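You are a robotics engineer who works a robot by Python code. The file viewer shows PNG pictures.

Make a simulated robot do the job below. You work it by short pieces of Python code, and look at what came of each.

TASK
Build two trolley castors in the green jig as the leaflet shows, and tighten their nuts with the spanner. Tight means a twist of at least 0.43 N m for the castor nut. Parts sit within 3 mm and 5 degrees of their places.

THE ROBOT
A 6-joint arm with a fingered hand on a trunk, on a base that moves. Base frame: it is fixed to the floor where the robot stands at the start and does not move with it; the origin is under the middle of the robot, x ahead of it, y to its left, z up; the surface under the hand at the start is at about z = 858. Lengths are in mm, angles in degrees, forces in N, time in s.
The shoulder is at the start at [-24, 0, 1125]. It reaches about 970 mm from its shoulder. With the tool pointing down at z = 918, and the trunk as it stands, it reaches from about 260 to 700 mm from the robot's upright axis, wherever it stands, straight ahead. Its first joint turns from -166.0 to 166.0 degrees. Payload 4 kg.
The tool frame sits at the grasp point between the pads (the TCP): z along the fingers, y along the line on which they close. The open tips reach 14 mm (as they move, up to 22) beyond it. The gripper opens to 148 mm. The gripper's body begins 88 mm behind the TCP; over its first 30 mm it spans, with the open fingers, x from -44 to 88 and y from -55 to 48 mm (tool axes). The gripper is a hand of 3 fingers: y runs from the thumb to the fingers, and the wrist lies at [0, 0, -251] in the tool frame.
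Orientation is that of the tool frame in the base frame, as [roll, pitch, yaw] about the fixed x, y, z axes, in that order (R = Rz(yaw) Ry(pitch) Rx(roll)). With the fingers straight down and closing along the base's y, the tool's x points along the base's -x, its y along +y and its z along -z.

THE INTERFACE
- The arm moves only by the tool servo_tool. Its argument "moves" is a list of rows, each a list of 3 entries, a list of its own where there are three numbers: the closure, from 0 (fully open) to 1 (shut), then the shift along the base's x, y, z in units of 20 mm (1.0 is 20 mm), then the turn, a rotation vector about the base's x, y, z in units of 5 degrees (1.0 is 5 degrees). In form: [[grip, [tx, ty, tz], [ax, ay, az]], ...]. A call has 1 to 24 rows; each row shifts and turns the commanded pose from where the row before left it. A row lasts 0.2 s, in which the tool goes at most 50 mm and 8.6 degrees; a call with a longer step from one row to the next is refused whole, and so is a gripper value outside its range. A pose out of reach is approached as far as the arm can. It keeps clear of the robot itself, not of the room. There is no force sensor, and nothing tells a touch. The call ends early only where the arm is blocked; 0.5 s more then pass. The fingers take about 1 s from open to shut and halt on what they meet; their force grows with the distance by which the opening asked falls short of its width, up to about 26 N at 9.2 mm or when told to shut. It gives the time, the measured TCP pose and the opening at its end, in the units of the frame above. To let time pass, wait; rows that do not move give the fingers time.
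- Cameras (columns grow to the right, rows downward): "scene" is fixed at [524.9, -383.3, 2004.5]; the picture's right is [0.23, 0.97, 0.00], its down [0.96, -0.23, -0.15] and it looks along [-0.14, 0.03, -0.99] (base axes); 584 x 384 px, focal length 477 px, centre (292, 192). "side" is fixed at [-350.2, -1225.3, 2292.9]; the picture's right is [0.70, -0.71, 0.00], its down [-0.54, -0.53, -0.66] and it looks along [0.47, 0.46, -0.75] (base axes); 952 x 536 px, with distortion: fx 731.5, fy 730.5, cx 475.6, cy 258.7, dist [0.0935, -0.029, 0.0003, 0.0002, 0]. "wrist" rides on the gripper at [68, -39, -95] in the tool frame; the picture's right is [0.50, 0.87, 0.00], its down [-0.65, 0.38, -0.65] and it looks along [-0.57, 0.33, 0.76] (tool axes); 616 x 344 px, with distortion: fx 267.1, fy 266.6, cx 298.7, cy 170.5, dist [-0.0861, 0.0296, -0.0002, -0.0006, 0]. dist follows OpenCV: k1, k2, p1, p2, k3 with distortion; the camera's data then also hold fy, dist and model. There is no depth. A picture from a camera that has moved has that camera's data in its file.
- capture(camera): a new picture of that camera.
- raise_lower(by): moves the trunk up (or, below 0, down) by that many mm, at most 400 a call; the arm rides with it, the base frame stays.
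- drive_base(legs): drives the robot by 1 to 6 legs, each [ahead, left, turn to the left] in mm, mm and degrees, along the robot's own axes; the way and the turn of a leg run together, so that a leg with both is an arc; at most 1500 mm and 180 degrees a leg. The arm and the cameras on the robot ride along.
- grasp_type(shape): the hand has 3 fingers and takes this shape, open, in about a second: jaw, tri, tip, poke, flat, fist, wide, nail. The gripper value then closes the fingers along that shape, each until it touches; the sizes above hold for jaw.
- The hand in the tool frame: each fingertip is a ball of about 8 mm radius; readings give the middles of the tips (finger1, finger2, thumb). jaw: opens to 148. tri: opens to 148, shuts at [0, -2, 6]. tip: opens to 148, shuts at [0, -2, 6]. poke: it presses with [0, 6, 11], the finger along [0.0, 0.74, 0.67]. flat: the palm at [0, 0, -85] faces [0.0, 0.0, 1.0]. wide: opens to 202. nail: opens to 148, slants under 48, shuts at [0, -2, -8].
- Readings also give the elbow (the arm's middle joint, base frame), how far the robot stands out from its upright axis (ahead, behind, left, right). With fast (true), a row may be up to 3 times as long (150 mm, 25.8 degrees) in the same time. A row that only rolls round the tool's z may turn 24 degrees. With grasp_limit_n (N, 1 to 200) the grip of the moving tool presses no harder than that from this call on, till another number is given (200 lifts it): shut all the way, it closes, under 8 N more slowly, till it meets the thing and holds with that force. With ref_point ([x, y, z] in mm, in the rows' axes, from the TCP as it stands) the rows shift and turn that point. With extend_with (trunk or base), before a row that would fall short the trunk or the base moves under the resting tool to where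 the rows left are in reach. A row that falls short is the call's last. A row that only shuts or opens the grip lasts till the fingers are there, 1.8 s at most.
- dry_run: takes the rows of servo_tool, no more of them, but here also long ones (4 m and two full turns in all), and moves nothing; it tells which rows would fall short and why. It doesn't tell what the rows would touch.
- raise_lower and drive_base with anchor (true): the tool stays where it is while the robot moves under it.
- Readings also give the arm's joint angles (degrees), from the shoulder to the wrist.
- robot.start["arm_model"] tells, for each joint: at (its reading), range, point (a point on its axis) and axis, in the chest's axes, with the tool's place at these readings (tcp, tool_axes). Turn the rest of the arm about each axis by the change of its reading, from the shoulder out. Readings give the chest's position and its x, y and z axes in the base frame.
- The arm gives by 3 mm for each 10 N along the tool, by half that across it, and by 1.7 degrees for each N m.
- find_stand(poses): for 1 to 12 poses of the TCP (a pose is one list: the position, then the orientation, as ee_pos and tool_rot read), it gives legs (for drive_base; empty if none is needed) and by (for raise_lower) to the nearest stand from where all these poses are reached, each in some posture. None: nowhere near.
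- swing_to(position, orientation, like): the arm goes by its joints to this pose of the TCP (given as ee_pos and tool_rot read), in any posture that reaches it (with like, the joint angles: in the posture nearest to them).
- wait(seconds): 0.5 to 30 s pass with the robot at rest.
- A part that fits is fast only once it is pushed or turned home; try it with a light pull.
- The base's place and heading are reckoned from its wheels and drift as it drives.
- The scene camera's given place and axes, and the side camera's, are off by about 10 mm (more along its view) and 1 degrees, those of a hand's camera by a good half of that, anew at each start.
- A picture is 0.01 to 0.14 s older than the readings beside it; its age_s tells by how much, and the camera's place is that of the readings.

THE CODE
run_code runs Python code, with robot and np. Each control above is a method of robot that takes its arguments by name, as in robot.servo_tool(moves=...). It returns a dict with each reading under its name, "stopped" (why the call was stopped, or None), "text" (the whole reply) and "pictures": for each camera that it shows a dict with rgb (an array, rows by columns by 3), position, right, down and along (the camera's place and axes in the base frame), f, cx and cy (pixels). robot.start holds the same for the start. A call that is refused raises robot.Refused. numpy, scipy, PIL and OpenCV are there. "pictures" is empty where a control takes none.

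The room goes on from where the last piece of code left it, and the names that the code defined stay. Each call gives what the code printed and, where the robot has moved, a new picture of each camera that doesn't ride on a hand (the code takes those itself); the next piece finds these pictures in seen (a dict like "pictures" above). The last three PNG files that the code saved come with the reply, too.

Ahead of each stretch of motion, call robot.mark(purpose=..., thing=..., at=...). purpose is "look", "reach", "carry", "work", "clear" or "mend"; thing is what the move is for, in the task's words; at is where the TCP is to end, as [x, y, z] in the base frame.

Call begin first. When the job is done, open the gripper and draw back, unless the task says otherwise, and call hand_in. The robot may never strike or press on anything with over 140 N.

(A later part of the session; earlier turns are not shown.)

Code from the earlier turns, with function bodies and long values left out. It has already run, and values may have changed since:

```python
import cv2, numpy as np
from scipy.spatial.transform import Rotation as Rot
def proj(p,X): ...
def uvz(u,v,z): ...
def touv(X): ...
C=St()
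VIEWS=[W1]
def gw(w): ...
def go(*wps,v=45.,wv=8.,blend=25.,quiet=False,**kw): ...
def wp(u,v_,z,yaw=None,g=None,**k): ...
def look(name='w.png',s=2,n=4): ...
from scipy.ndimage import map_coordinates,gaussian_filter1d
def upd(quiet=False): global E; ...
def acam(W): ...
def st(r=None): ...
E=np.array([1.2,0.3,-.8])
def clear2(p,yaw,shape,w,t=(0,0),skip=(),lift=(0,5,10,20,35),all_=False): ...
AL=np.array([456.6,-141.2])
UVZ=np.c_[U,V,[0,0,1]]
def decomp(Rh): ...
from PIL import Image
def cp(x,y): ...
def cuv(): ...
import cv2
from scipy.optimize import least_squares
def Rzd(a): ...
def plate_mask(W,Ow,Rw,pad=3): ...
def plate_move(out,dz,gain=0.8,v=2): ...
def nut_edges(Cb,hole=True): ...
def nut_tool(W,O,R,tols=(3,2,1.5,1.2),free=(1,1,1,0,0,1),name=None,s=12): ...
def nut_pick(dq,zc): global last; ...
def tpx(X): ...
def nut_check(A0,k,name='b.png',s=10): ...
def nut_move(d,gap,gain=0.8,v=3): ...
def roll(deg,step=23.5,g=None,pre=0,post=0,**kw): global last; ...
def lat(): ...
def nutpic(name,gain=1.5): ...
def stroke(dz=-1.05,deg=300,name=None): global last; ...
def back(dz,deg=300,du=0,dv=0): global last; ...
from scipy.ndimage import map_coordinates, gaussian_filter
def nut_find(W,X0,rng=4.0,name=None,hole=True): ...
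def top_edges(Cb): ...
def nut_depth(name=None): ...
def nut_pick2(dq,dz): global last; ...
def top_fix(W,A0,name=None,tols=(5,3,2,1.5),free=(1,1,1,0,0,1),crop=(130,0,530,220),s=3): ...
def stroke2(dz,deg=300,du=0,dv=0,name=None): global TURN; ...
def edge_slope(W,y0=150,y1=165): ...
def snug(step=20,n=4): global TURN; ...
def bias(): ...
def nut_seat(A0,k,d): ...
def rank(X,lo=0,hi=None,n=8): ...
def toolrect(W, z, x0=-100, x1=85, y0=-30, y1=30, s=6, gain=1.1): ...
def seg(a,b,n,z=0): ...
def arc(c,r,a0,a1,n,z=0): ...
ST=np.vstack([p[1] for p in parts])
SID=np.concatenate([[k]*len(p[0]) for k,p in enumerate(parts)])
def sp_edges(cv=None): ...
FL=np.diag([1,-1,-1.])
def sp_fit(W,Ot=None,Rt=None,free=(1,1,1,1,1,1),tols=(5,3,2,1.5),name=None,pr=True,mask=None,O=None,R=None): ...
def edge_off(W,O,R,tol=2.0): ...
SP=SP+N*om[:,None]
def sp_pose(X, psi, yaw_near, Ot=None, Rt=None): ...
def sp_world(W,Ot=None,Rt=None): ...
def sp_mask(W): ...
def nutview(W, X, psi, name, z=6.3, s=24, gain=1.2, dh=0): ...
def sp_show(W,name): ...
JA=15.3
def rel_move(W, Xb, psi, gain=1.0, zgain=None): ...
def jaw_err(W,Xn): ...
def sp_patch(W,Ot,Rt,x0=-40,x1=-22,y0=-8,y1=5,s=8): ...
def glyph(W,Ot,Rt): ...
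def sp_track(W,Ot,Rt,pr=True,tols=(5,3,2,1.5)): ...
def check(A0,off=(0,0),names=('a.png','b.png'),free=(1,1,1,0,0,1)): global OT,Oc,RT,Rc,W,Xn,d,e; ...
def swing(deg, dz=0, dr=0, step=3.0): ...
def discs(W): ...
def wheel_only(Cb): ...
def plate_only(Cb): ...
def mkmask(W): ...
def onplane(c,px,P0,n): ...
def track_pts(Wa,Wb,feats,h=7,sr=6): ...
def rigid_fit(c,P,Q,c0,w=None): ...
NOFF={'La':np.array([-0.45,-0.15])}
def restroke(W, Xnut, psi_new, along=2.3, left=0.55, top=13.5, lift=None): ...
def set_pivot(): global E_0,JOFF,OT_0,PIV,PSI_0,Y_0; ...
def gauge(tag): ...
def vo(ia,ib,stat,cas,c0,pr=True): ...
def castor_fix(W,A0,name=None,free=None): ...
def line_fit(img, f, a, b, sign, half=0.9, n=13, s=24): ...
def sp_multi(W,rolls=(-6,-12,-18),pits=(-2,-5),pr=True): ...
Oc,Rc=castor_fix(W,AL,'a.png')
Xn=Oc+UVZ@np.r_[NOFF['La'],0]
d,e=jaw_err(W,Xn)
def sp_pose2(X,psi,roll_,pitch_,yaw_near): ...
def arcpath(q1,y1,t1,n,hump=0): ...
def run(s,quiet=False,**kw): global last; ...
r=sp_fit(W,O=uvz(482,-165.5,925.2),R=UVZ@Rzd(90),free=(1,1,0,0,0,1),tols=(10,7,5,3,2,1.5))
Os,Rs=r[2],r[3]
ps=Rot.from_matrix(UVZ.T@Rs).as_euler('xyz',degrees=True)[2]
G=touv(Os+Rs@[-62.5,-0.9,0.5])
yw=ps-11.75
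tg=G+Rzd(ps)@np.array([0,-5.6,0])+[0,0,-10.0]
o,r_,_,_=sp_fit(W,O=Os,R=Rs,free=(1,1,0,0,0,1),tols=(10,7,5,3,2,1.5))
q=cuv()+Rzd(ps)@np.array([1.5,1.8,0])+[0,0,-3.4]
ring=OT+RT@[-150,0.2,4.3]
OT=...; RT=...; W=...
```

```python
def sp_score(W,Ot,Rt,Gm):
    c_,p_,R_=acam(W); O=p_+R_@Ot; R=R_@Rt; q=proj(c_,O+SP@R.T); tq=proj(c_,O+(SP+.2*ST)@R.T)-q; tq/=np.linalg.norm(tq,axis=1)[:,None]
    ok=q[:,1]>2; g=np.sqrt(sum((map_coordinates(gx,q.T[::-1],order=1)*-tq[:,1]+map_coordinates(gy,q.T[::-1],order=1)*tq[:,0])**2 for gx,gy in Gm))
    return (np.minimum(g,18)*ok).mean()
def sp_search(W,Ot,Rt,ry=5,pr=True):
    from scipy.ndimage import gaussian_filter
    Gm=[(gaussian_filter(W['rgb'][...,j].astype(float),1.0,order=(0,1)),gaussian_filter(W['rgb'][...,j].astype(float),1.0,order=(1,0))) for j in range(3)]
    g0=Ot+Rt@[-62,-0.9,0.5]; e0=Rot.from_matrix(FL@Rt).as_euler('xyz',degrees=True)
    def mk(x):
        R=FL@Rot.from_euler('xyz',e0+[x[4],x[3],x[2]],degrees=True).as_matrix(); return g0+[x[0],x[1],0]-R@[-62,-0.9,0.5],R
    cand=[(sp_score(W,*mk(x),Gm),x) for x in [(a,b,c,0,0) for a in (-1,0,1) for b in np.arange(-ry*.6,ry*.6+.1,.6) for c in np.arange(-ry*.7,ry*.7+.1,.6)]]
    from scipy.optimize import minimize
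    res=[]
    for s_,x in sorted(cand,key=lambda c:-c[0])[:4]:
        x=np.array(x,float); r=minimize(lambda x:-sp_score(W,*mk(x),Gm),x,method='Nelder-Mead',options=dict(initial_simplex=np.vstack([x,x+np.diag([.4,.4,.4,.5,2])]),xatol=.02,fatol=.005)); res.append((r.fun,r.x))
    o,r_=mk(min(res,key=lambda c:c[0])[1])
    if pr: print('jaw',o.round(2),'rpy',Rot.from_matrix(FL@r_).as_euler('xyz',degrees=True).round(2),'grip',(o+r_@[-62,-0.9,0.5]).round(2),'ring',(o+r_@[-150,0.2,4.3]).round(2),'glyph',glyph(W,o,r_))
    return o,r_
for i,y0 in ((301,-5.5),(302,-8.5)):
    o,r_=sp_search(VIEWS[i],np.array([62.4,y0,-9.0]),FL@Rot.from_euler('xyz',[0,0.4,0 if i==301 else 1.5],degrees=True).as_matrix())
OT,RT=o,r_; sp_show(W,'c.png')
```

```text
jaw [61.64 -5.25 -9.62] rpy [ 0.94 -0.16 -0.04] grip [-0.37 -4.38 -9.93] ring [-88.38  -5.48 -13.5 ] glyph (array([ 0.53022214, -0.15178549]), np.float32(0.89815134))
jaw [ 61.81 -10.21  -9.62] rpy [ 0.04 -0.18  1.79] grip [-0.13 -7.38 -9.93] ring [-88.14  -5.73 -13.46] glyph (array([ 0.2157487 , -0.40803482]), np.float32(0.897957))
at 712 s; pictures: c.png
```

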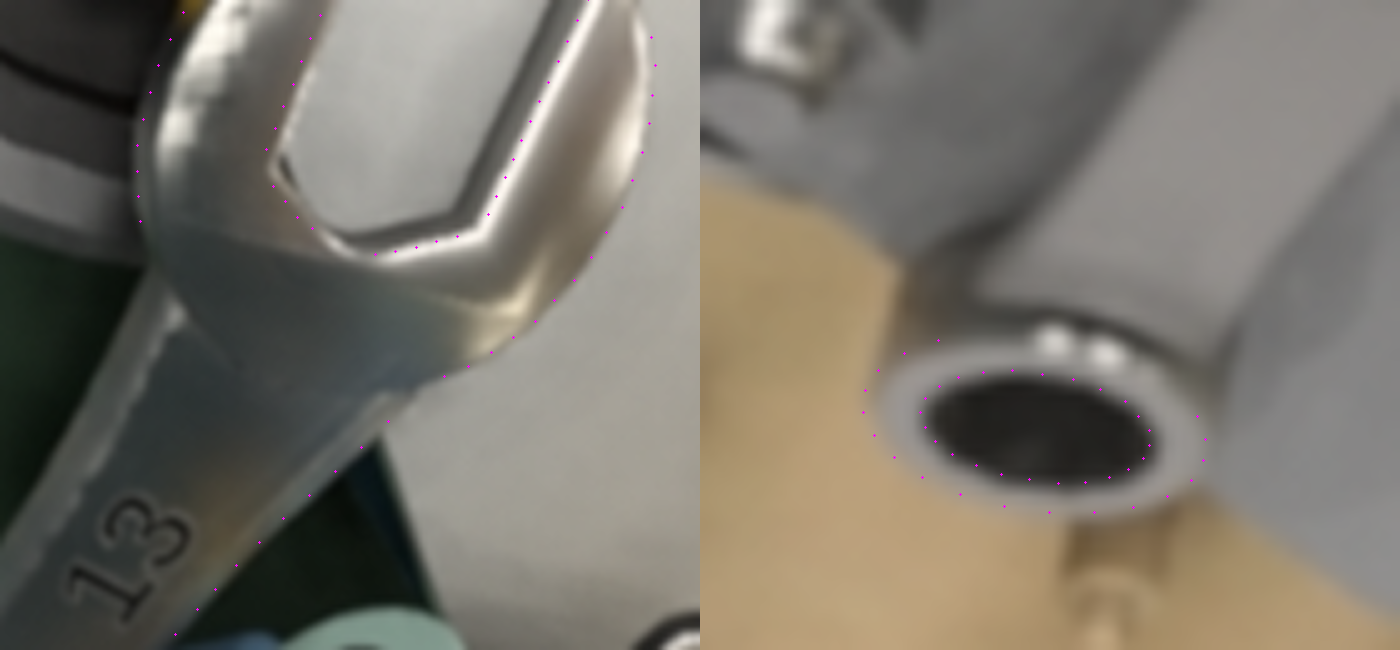

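```python
last=robot.servo_tool(moves=[[1.0,[0,0,0],[0,0,0]]]*3,grasp_limit_n=16); st()
W=look('w.png'); upd(); OT,RT=sp_search(W,OT,RT); sp_show(W,'c.png'); print(lat())
```

```text
t713.1 uvz [ 487.6 -229.6  916.9] err [1.1 0.8 0.3] yaw 77.5 rerr [ 0.3  -0.1   0.02] w 12.8 J6 -4.0 tips [[2.6, 6.2, -10.9], [-10.4, 5.6, -11.7], [-0.2, -17.8, -8.2]]
view 303
true [ 487.88 -229.77  916.05] E [ 1.44  0.61 -0.59] cam-ee [ 0.6 -0.3 -1.7] rot [ 0.45 -0.06 -0.11]
jaw [60.38 -5.03 -8.83] rpy [-5.31  0.48 -1.76] grip [-1.61 -6.09 -9.93] ring [-89.49 -10.23 -14.35] glyph (array([-0.3698107 ,  0.03698323]), np.float32(0.8991945))
(array([ 4.4,  0.4, -0.2]), array([ 6.7, 11.8, 17.8]))
at 713 s; pictures: scene, side, w.png, c.png
```

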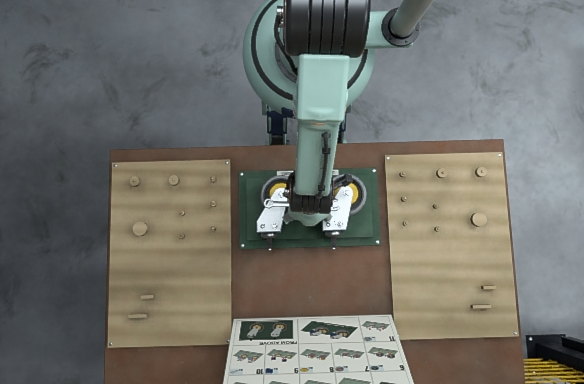

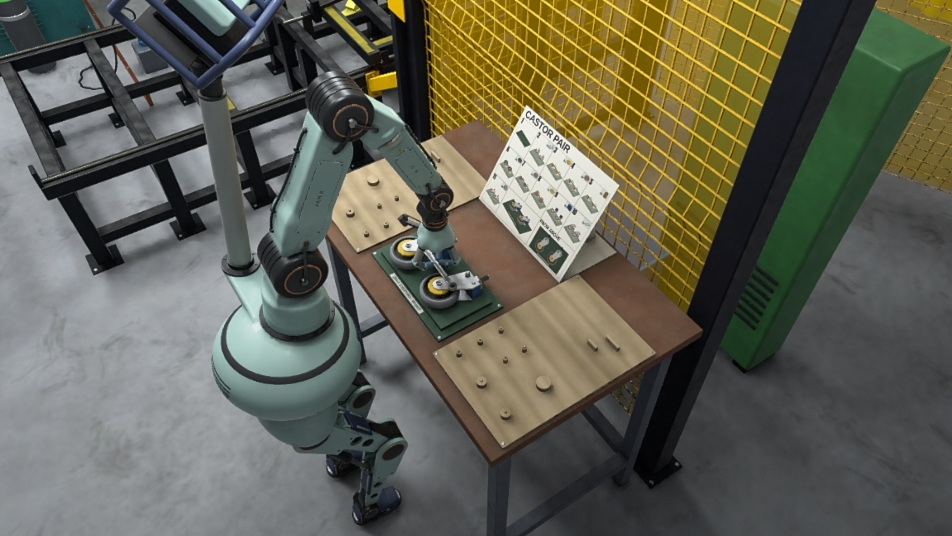

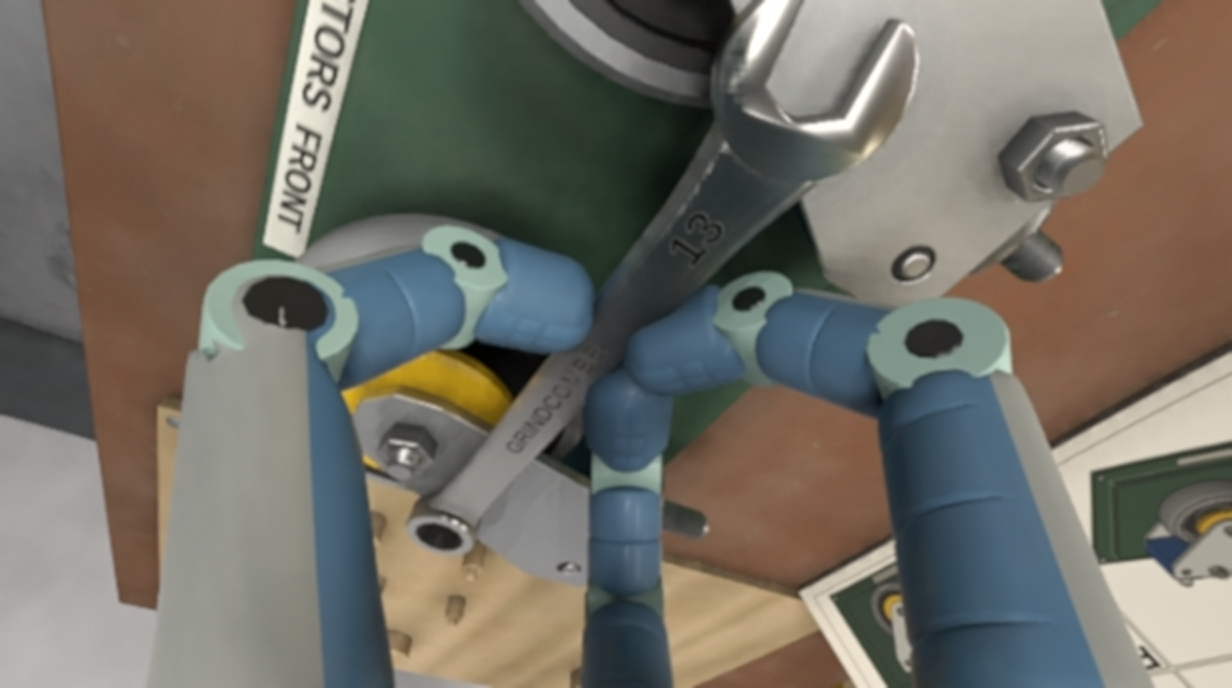

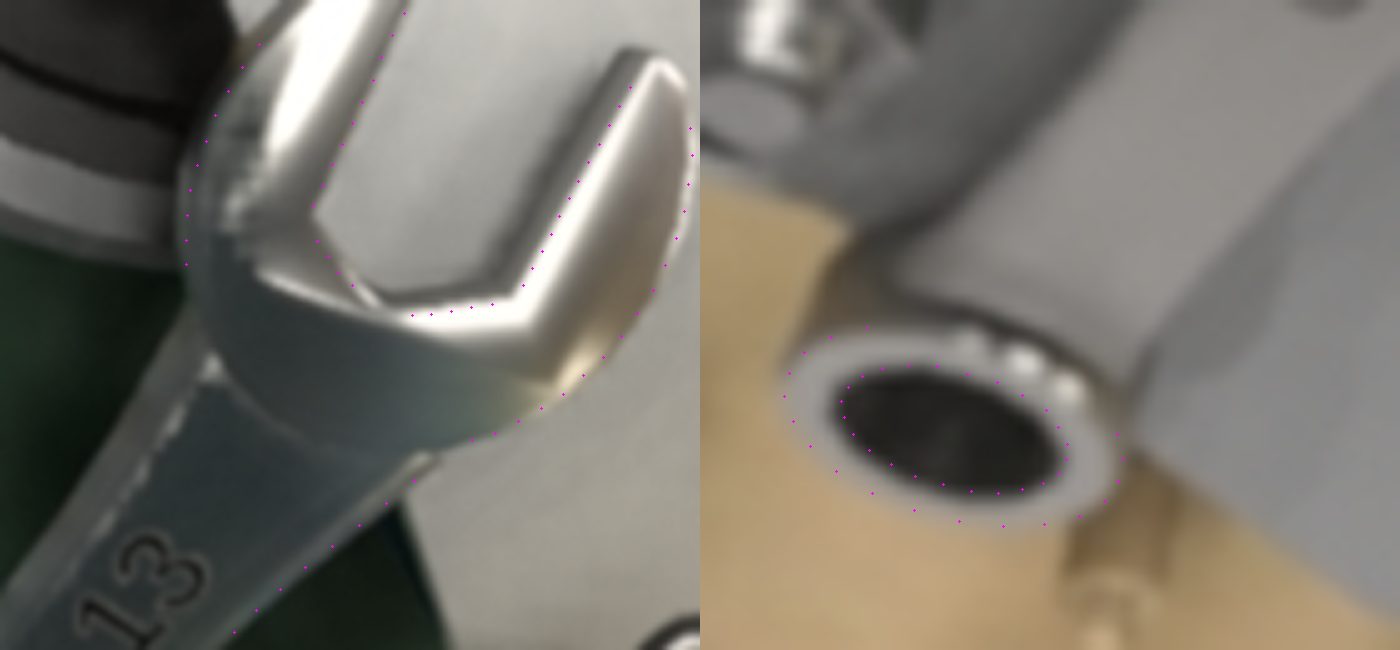

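```python
robot.mark(purpose='carry',thing='spanner',at=list(uvz(488,-230,945)))
go(wp(*(cuv()+[0,0,6]),C.yaw,1.0,v=2))
W=look('w.png'); upd(); OT,RT=sp_search(W,OT,RT,ry=3); OT,RT=sp_track(W,OT,RT,tols=(3,2,1.5)); sp_show(W,'c.png'); print(lat())
```

```text
t713.9 uvz [ 490.1 -230.2  921.8] err [ 3.6  0.2 -0.8] yaw 77.5 rerr [ 0.3  -0.1   0.02] w 12.3 J6 -4.0 tips [[2.6, 6.2, -10.9], [-9.6, 6.3, -11.4], [-0.2, -17.8, -8.2]]
view 304
true [ 489.74 -229.92  921.97] E [ 3.3   0.46 -0.67] cam-ee [-0.6  0.6  0.3] rot [ 0.41 -0.19  0.03]
jaw [ 60.79  -5.5  -12.76] rpy [-3.62 -3.13 -0.63] grip [-1.15 -5.32 -9.93] ring [-89.2   -7.63  -8.85] glyph (array([-0.8046385 ,  0.52155509]), np.float32(0.8965835))
jaw [ 59.69  -5.   -12.09] rpy [-3.68 -3.35 -0.84] grip [-2.24 -5.04 -9.03] ring [-90.28  -7.67  -7.6 ] glyph [-0.01  0.57] 0.90
(array([ 4.4, -0.7, -0.2]), array([ 6.7, 11.5, 17.8]))
at 714 s; pictures: scene, side, w.png, c.png
```

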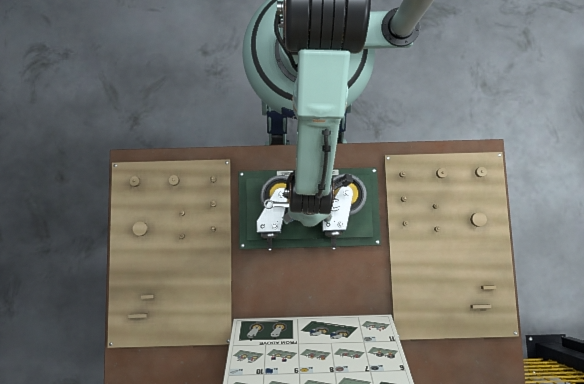

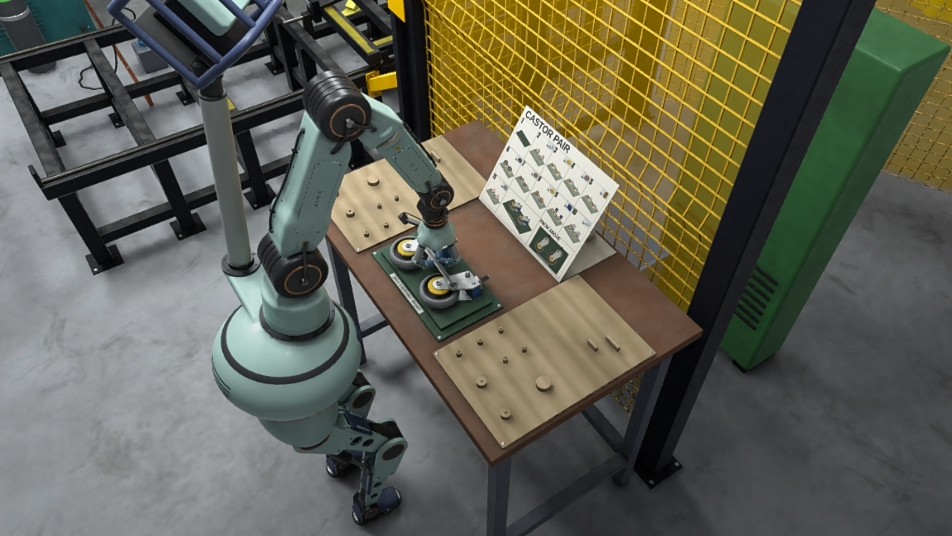

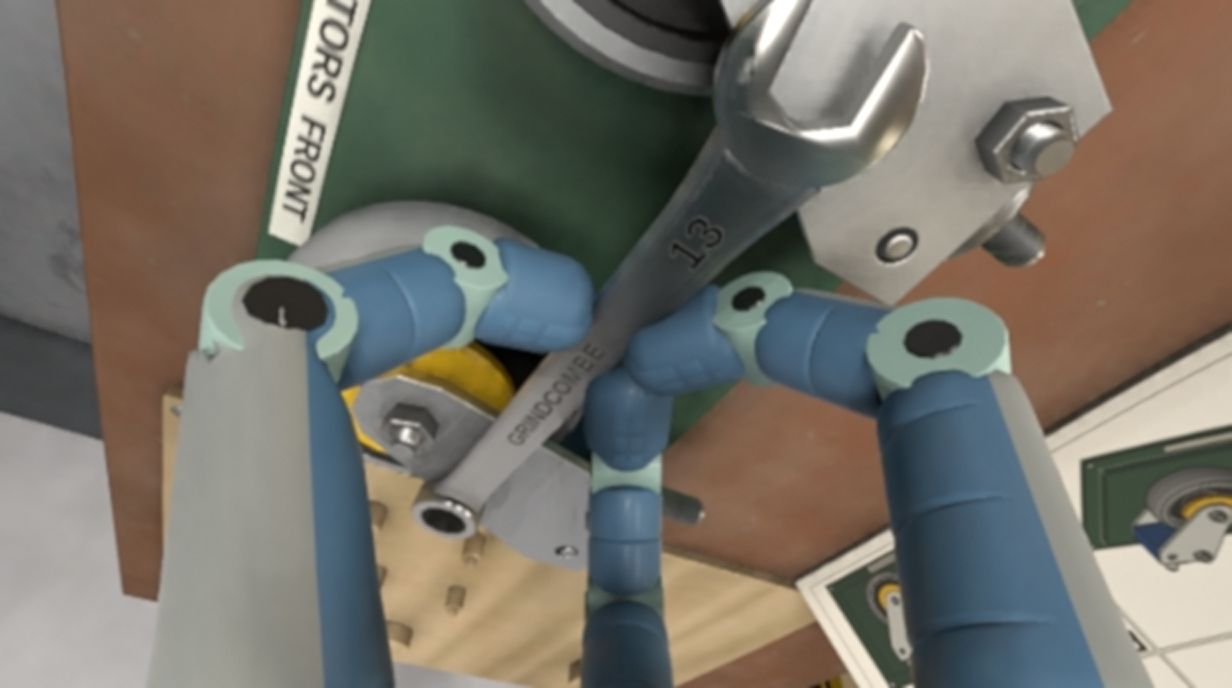

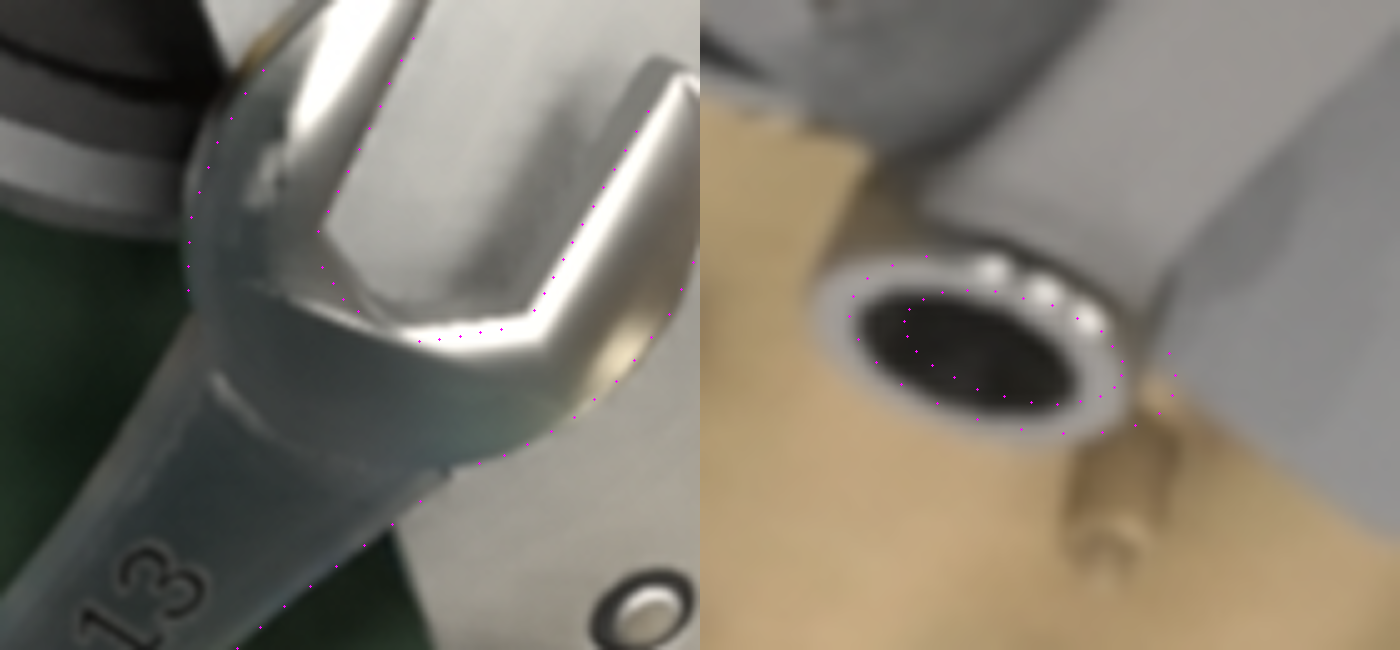

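```python
def ring_px(W,guess,rad=16):
    G=cv2.resize(W['rgb'].astype(np.float32).mean(2),None,fx=4,fy=4,interpolation=cv2.INTER_CUBIC); x,y=(np.array(guess)*4+1.5).astype(int); r=rad*4+40
    sub=G[y-r:y+r,x-r:x+r]; sm=cv2.GaussianBlur(sub,(0,0),8)-cv2.GaussianBlur(sub,(0,0),26)*0.7; Y,X=np.mgrid[-r:r,-r:r]; sm[X**2+Y**2>(rad*4)**2]=1e9
    j,i=np.unravel_index(sm.argmin(),sm.shape); lo=cv2.GaussianBlur(sub,(0,0),4)[j,i]
    m=((X-X[j,i])/60)**2+((Y-Y[j,i])/40)**2<1; hi=np.percentile(sub[m],70)
    n,lab=cv2.connectedComponents((sub<(lo+hi)/2).astype(np.uint8)); k=lab==lab[j,i]
    pts=np.c_[X[k]+x,Y[k]+y]/4-0.375; c=pts.mean(0); cov=np.cov(pts.T)
    return c,cov,k.sum()/16
GLC=np.array([-31,-1.5,0.])
def sp_full(W,Ot,Rt,pr=True,zprior=None,tols=(6,4,3,2,1.5),zw=0.6):
    c_,p_,R_=acam(W); img=W['rgb'].astype(np.float32)
    e0=Rot.from_matrix(FL@Rt).as_euler('xyz',degrees=True); x=np.r_[Ot,e0]
    def pose(x): return p_+R_@x[:3],R_@FL@Rot.from_euler('xyz',x[3:],degrees=True).as_matrix()
    O,R=pose(x); rc,cov,area=ring_px(W,proj(c_,O+R@[-150,0.2,4.3])); rok=70<area<260
    def ringm(x):
        O,R=pose(x); a=np.radians(np.arange(0,360,15)); q=proj(c_,O+np.c_[-150+6.85*np.cos(a),0.2+6.85*np.sin(a),np.full(24,4.3)]@R.T); cv=np.cov(q.T,bias=True)
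        return q.mean(0),0.5*np.degrees(np.arctan2(2*cv[0,1],cv[0,0]-cv[1,1]))
    ang=0.5*np.degrees(np.arctan2(2*cov[0,1],cov[0,0]-cov[1,1])); H=(SID<6)|(SID==8)
    zp=(Ot+Rt@[-62,-0.9,0.5])[2] if zprior is None else zprior
    for tol in tols:
        O,R=pose(x); Rt_=R_.T@R; g,sc=glyph(W,x[:3],Rt_); gq=proj(c_,O+R@(GLC+np.r_[g,0]))
        P=SP[H];T=ST[H];Pw=O+P@R.T;q=proj(c_,Pw);tq=proj(c_,Pw+.2*T@R.T)-q;tq/=np.linalg.norm(tq,axis=1)[:,None];nq=np.c_[-tq[:,1],tq[:,0]]
        k=np.linspace(-tol,tol,41);S=q[:,None]+k[None,:,None]*nq[:,None]
        gr=np.sqrt(sum(gaussian_filter1d(map_coordinates(img[...,j],[S[...,1],S[...,0]],order=3,mode='nearest'),max(1,.35/(k[1]-k[0])),axis=1,order=1)**2 for j in range(3)))/(k[1]-k[0])
        i=gr.argmax(1);m=gr[np.arange(len(i)),i];ok=(i>1)&(i<39)&(m>6)&(q[:,1]>3); tg=(q+k[i][:,None]*nq)[ok]
        def f(x):
            O,R=pose(x); e_=((proj(c_,O+P[ok]@R.T)-tg)*nq[ok]).sum(1); e_=np.sign(e_)*np.sqrt(2*(np.sqrt(1+(e_/.5)**2)-1))*.5*.6
            cc,aa=ringm(x); gz=(R_.T@(O+R@[-62,-0.9,0.5]-p_))[2]
            return np.r_[e_,(cc-rc)*5*rok,(aa-ang)*1.0*rok,(proj(c_,O+R@GLC)-gq)*4*(sc>.7),(gz-zp)*zw,(x[3]-e0[0])*.1]
        x=least_squares(f,x).x
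    o=x[:3]; r_=FL@Rot.from_euler('xyz',x[3:],degrees=True).as_matrix()
    if pr: print('jaw',o.round(2),'rpy',x[3:].round(2),'grip',(o+r_@[-62,-0.9,0.5]).round(2),'ring',(o+r_@[-150,0.2,4.3]).round(2),'area %.0f glyph %.2f'%(area,sc),g.round(2))
    return o,r_
mkR=lambda *a:FL@Rot.from_euler('xyz',a,degrees=True).as_matrix()
print(272,end=' ');sp_full(VIEWS[272],np.array([62.4,-8.9,-4.2]),mkR(0,0,0))
print(291,end=' ');sp_full(VIEWS[291],np.array([62.5,-13.3,-6]),mkR(-6,-2,3))
print(297,end=' ');sp_full(VIEWS[297],np.array([61.6,-14.4,-8.5]),mkR(-24,-5.5,4))
print(301,end=' ');sp_full(VIEWS[301],np.array([61.6,-5.2,-9.6]),mkR(0,0,0))
print(302,end=' ');sp_full(VIEWS[302],np.array([61.8,-10.2,-9.6]),mkR(0,0,1.8))
print(303,end=' ');sp_full(VIEWS[303],np.array([60.4,-5,-8.8]),mkR(-5,0.5,-1.8))
print(304,end=' ');OT,RT=sp_full(W,np.array([60.4,-5.5,-12.5]),mkR(-5,-3,-1.5)); sp_show(W,'c.png')
```

```text
272 jaw [62.42 -8.88 -4.14] rpy [ 0.05  0.11 -0.09] grip [ 0.42 -8.08 -4.77] ring [-87.57  -9.32  -8.74] area 188 glyph 0.97 [ 0.01 -0.02]
291 jaw [ 62.51 -13.2   -5.6 ] rpy [-7.28 -2.1   3.24] grip [ 0.67 -8.87 -3.94] ring [-87.35  -5.46  -4.34] area 178 glyph 0.92 [-0.01  0.  ]
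297 jaw [ 61.68 -14.76 -10.04] rpy [-21.58  -6.36   4.09] grip [ 0.18 -9.71 -3.96] ring [-87.58  -5.87   2.68] area 167 glyph 0.94 [-0.02  0.06]
301 jaw [61.48 -3.96 -7.15] rpy [-0.16  0.85 -0.48] grip [-0.51 -3.59 -8.56] ring [-88.44  -5.44 -13.66] area 204 glyph 0.90 [-0.03 -0.03]
302 jaw [61.34 -8.78 -7.19] rpy [0.13 0.73 1.42] grip [-0.61 -6.33 -8.48] ring [-88.55  -5.24 -13.4 ] area 203 glyph 0.90 [-0.02 -0.04]
303 jaw [60.02 -4.95 -8.73] rpy [-6.12  0.59 -1.92] grip [-1.96 -6.19 -9.97] ring [-89.82 -10.63 -14.54] area 212 glyph 0.90 [-0.02  0.03]
304 jaw [ 59.87  -5.21 -12.04] rpy [-6.53 -2.78 -1.75] grip [-2.08 -6.27 -9.63] ring [-90.07 -10.48  -9.01] area 190 glyph 0.91 [-0.03  0.01]
at 714 s; pictures: c.png
```

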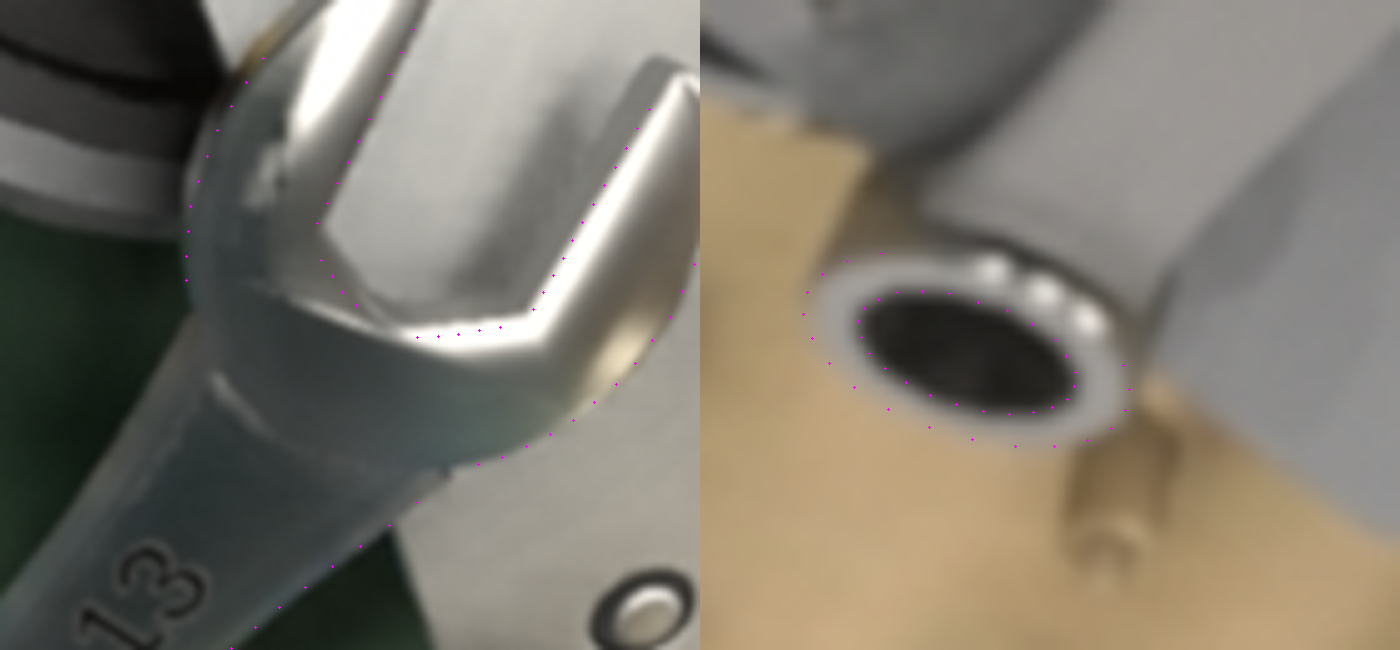

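```python
go(wp(*(cuv()+[0,0,5]),C.yaw,1.0,v=2))
W=look('w.png'); upd(); OT,RT=sp_full(W,OT,RT); sp_show(W,'c.png'); print(lat())
```

```text
t714.7 uvz [ 490.  -229.2  927. ] err [ 3.6  1.2 -0.6] yaw 77.5 rerr [ 0.3  -0.2   0.01] w 11.5 J6 -4.0 tips [[2.8, 6.0, -10.1], [-9.6, 6.3, -11.4], [-0.2, -17.8, -8.2]]
view 305
true [ 490.11 -229.12  925.94] E [ 3.67  1.27 -1.7 ] cam-ee [ 0.1  0.2 -2.1] rot [ 0.46 -0.17 -0.07]
jaw [ 59.79  -4.95 -11.56] rpy [-5.79 -2.65 -1.97] grip [-2.16 -6.23 -9.28] ring [-90.14 -10.73  -8.89] area 192 glyph 0.92 [-0.02  0.04]
(array([ 4. , -0.7, -0.2]), array([ 6.6, 11.5, 17.8]))
at 715 s; pictures: scene, side, w.png, c.png
```

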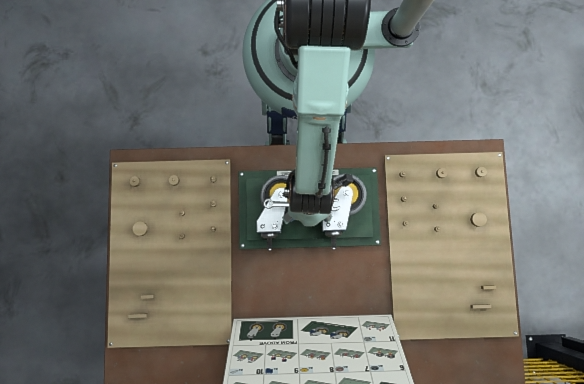

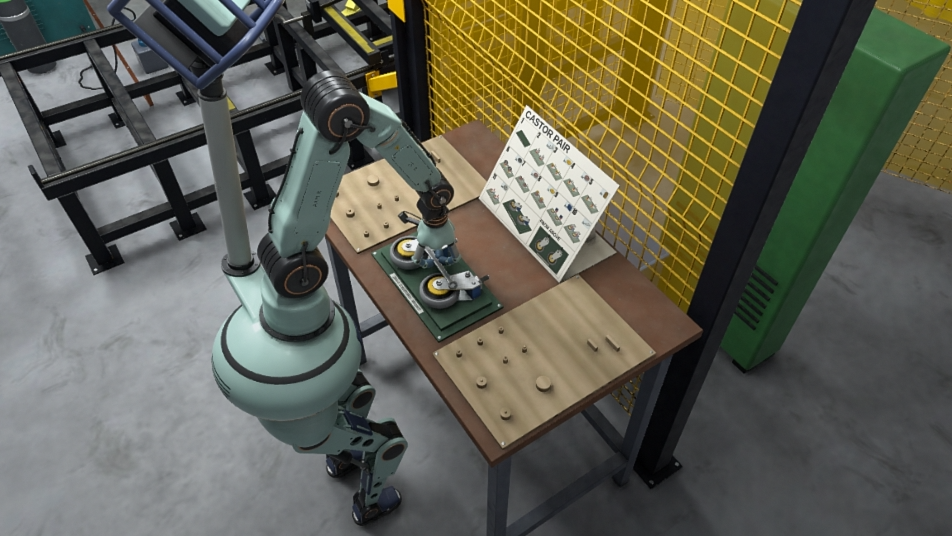

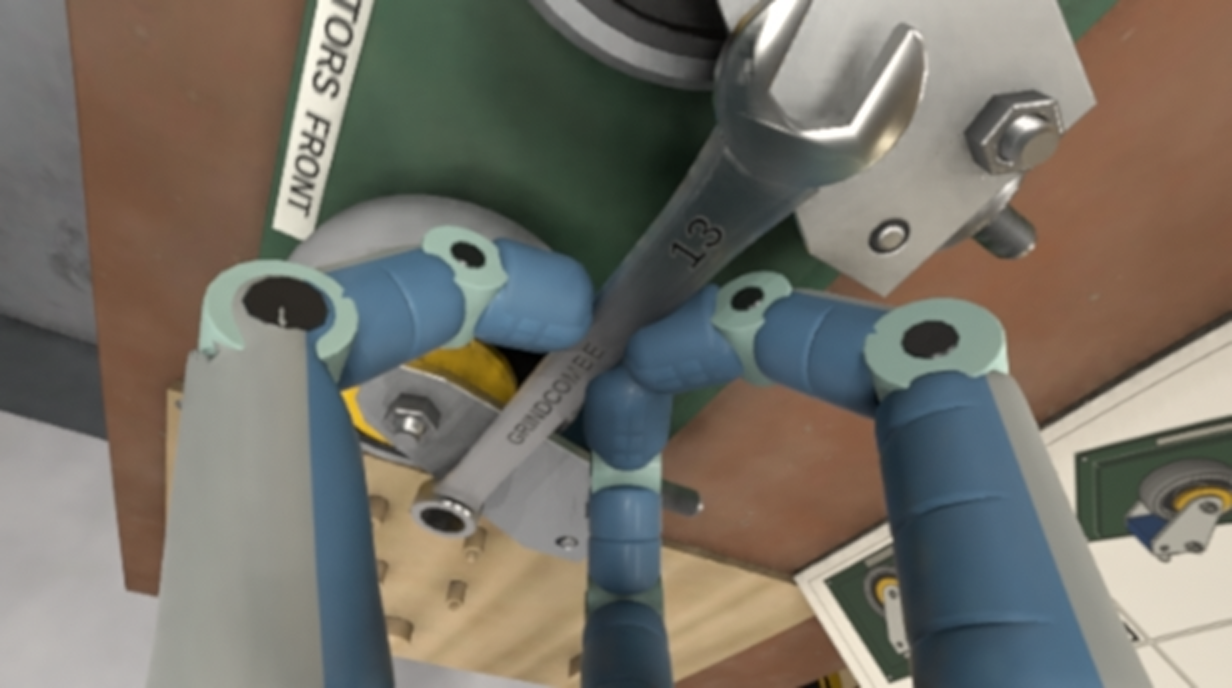

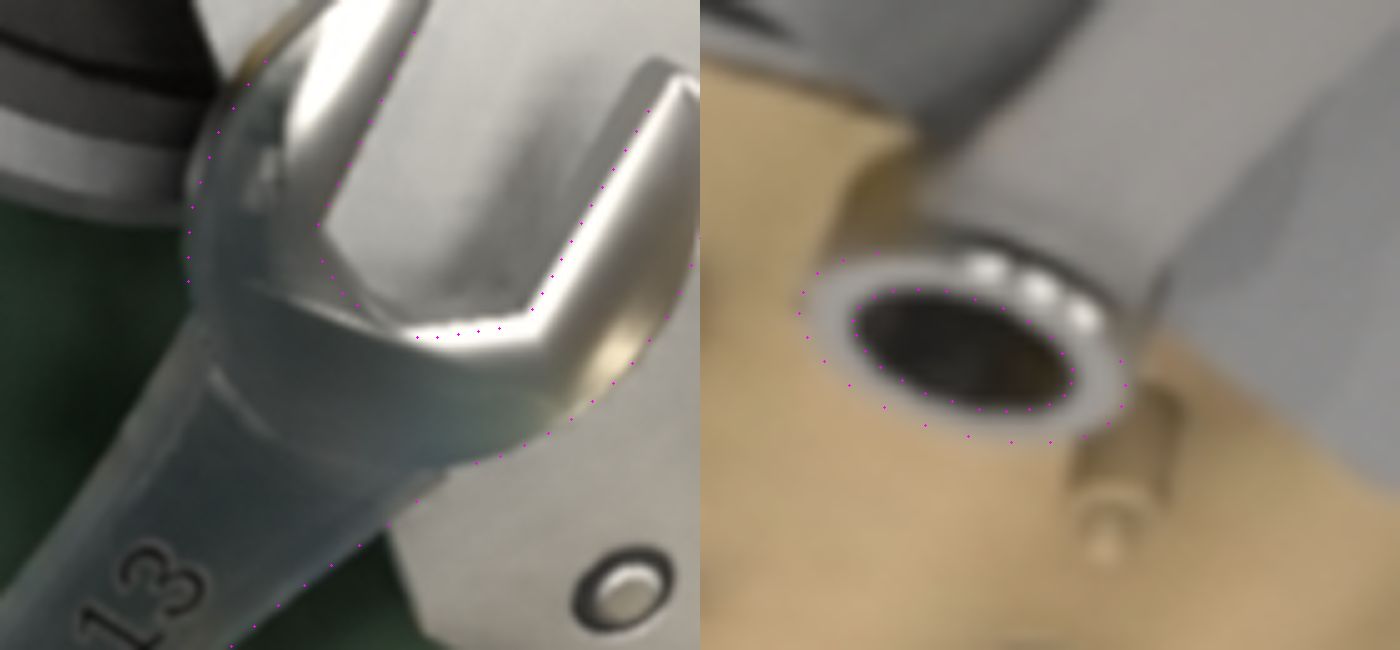

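```python
robot.mark(purpose='carry',thing='spanner',at=list(uvz(450,-203,942)))
go(wp(*(cuv()+[0,0,20]),C.yaw,1.0,v=7))
b0=np.array(last['robot x, y, heading'])
last=robot.drive_base(legs=[[-65,0,0]]); print(last['stopped'],last['robot x, y, heading'])
b1=np.array(last['robot x, y, heading']); print(touv(np.r_[b1[:2],0]))
W=look('w.png'); c_,p_,R_=acam(W); yy,tt=decomp(R_); print(touv(p_),yy,tt)
C.p=p_.copy(); C.yaw+=b1[2]-b0[2]; upd()
OT,RT=sp_full(W,OT,RT); st()
```

```text
t715.6 uvz [ 488.6 -229.6  947.5] err [ 2.2  0.8 -0.1] yaw 77.5 rerr [ 0.3  -0.2  -0.09] w 11.4 J6 -3.8 tips [[2.8, 6.0, -10.1], [-9.6, 6.3, -11.4], [-0.2, -17.8, -8.2]]
None [58.7, -230.8, -12.0]
[ 104.4704854  -214.00992426    0.        ]
view 306
[ 422.08706119 -230.25261183  946.71319315] 77.33628428900079 [ 0.43998301 -0.07093513]
true [ 422.09 -230.25  946.71] E [ 0. -0.  0.] cam-ee [1.3 0.1 0. ] rot [ 0.44 -0.07  0.25]
jaw [ 60.01  -5.53 -12.14] rpy [-5.82 -2.9  -1.64] grip [-1.94 -6.46 -9.59] ring [-89.94 -10.47  -8.81] area 193 glyph 0.89 [-0.01 -0.02]
t717.2 uvz [ 421.4 -230.3  946.7] err [-0.7 -0.1 -0. ] yaw 77.1 rerr [ 0.3  -0.11  0.32] w 11.6 J6 -3.8 tips [[2.8, 6.0, -10.1], [-9.6, 6.3, -11.4], [-0.2, -17.8, -8.2]]
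at 717 s; pictures: scene, side, w.png
```

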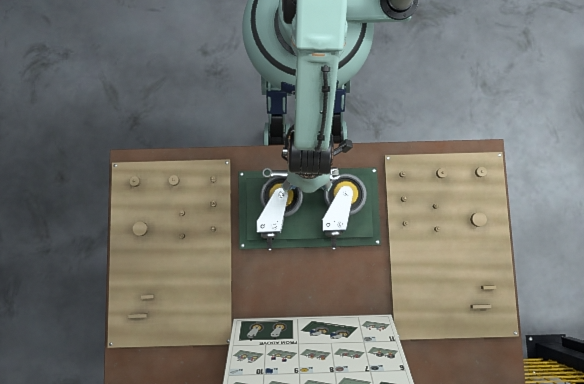

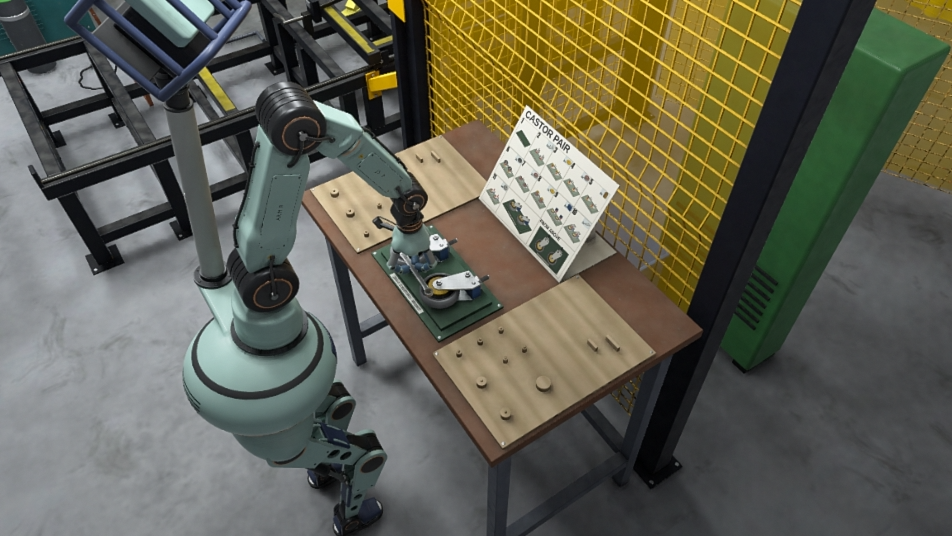

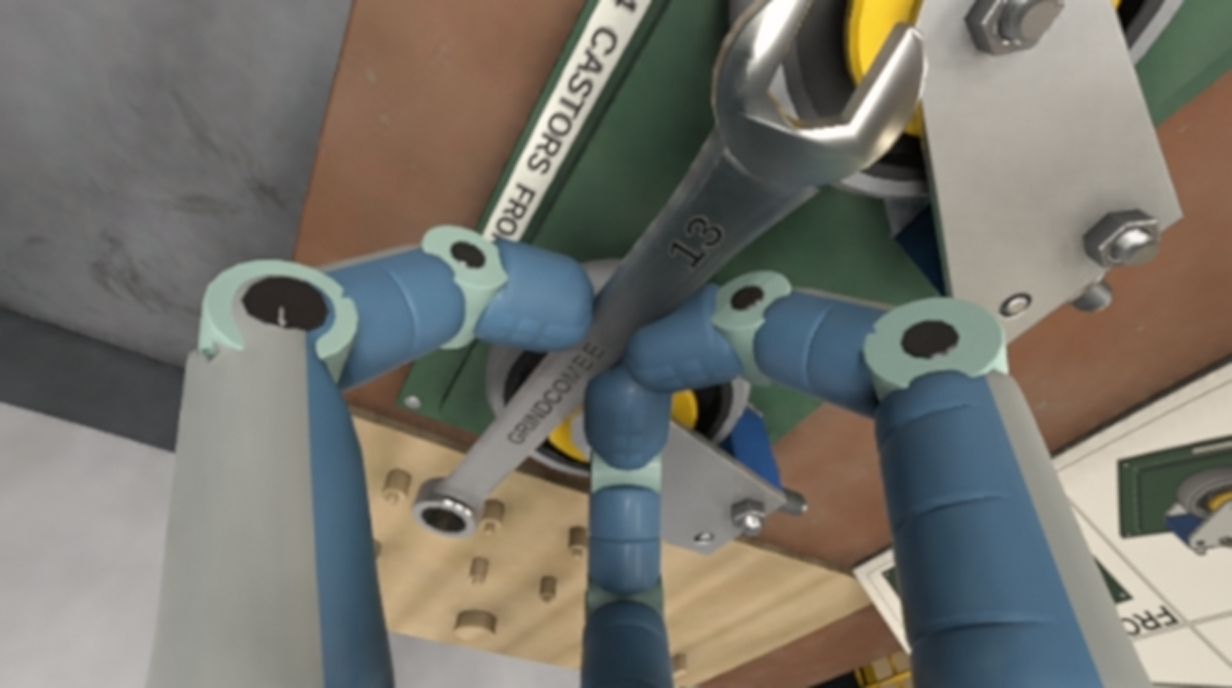

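```python
C.yaw=yy+0.0; C.t=np.array([0.,0.])
O_,R2=top_fix(W,AL,None)
im=nutview(W,O_,88.3,None,s=16,gain=1.2); Image.fromarray(im).save('c.png')
PITCH=6.0
def sp_R(psi,pitch=None):
    return Rzd(psi+JA)@Rot.from_euler('y',PITCH if pitch is None else pitch,degrees=True).as_matrix()@Rzd(-JA)
def sp_pose(X,psi,yaw_near,Ot=None,Rt=None):
    Ot=OT if Ot is None else Ot; Rt=RT if Rt is None else Rt
    Rh=UVZ@sp_R(psi)@Rt.T; yaw,t=decomp(Rh); yaw=yaw_near+(yaw-yaw_near+180)%360-180
    return np.array(X,float)-touv(Rh@Ot),yaw,t
def jaw_err(W,Xn):
    O,R=sp_world(W); e=Rot.from_matrix(UVZ.T@R@Rzd(JA)).as_euler('xyz',degrees=True); e[2]-=JA
    d=Rzd(e[2]+JA).T@touv(Xn-O)
    print('nut from jaw centre: along %.2f, left %.2f; jaw top over plate %.2f; roll %.1f pitch %.1f psi %.2f'%(d[0],d[1],-d[2],e[0],e[1],e[2]%360))
    return d,e
def check(A0,off=(0,0),names=('a.png','b.png')):
    global W,OT,RT,Oc,Rc,Xn,d,e
    W=look(None); upd()
    OT,RT=sp_full(W,OT,RT,zprior=-9.5)
    Oc,Rc=castor_fix(W,A0,names[0]); Xn=Oc+Rc@np.array([off[0],off[1],0.]); d,e=jaw_err(W,Xn)
    nutview(W,Xn,e[2],names[1],gain=0.9)
psi=88.3
Xb=O_+UVZ@Rzd(psi+JA)@np.array([-1.5,3.0,19.5])
q,y,t=rel_move(W,Xb,psi); print(q,y,t)
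robot.mark(purpose='carry',thing='spanner',at=list(uvz(*q)))
go(wp(q[0],q[1],q[2]+6,y,1.0,v=12,b=4,t=t),wp(*q,y,1.0,v=4,t=t),wv=4)
AL2=touv(O_)[:2]-[.9,.8]; print(AL2)
check(AL2,NOFF['La'])
```

```text
res 0.14 60 / 230
plate off [-1.47 -0.46  1.09] hd 0.28
[ 457.22775513 -205.02105431  937.31478077] 78.00415910473475 [-8.98028397  4.58488224]
t718.4 uvz [ 456.6 -204.8  936.9] err [-0.7  0.2 -0.4] yaw 78.0 rerr [ 0.59 -0.08 -0.35] w 11.6 J6 18.5 tips [[3.4, 5.5, -10.2], [-8.8, 5.7, -10.8], [-0.2, -17.8, -8.2]]
[ 454.23083507 -142.4627948 ]
view 307
true [ 456.46 -204.68  936.15] E [-0.77  0.34 -1.16] cam-ee [-0.2  0.3 -1.5] rot [ 0.71 -0.13 -0.26]
jaw [ 59.67  -5.35 -11.45] rpy [-5.79 -3.02 -1.46] grip [-2.27 -6.07 -8.78] ring [-90.28  -9.79  -7.81] area 186 glyph 0.90 [-0.02  0.06]
wheel off [ 2.1   1.12 -0.11]
nut from jaw centre: along 1.49, left -4.14; jaw top over plate 19.18; roll -0.1 pitch 5.6 psi 88.21
at 718 s; pictures: scene, side, c.png, a.png, b.png
```

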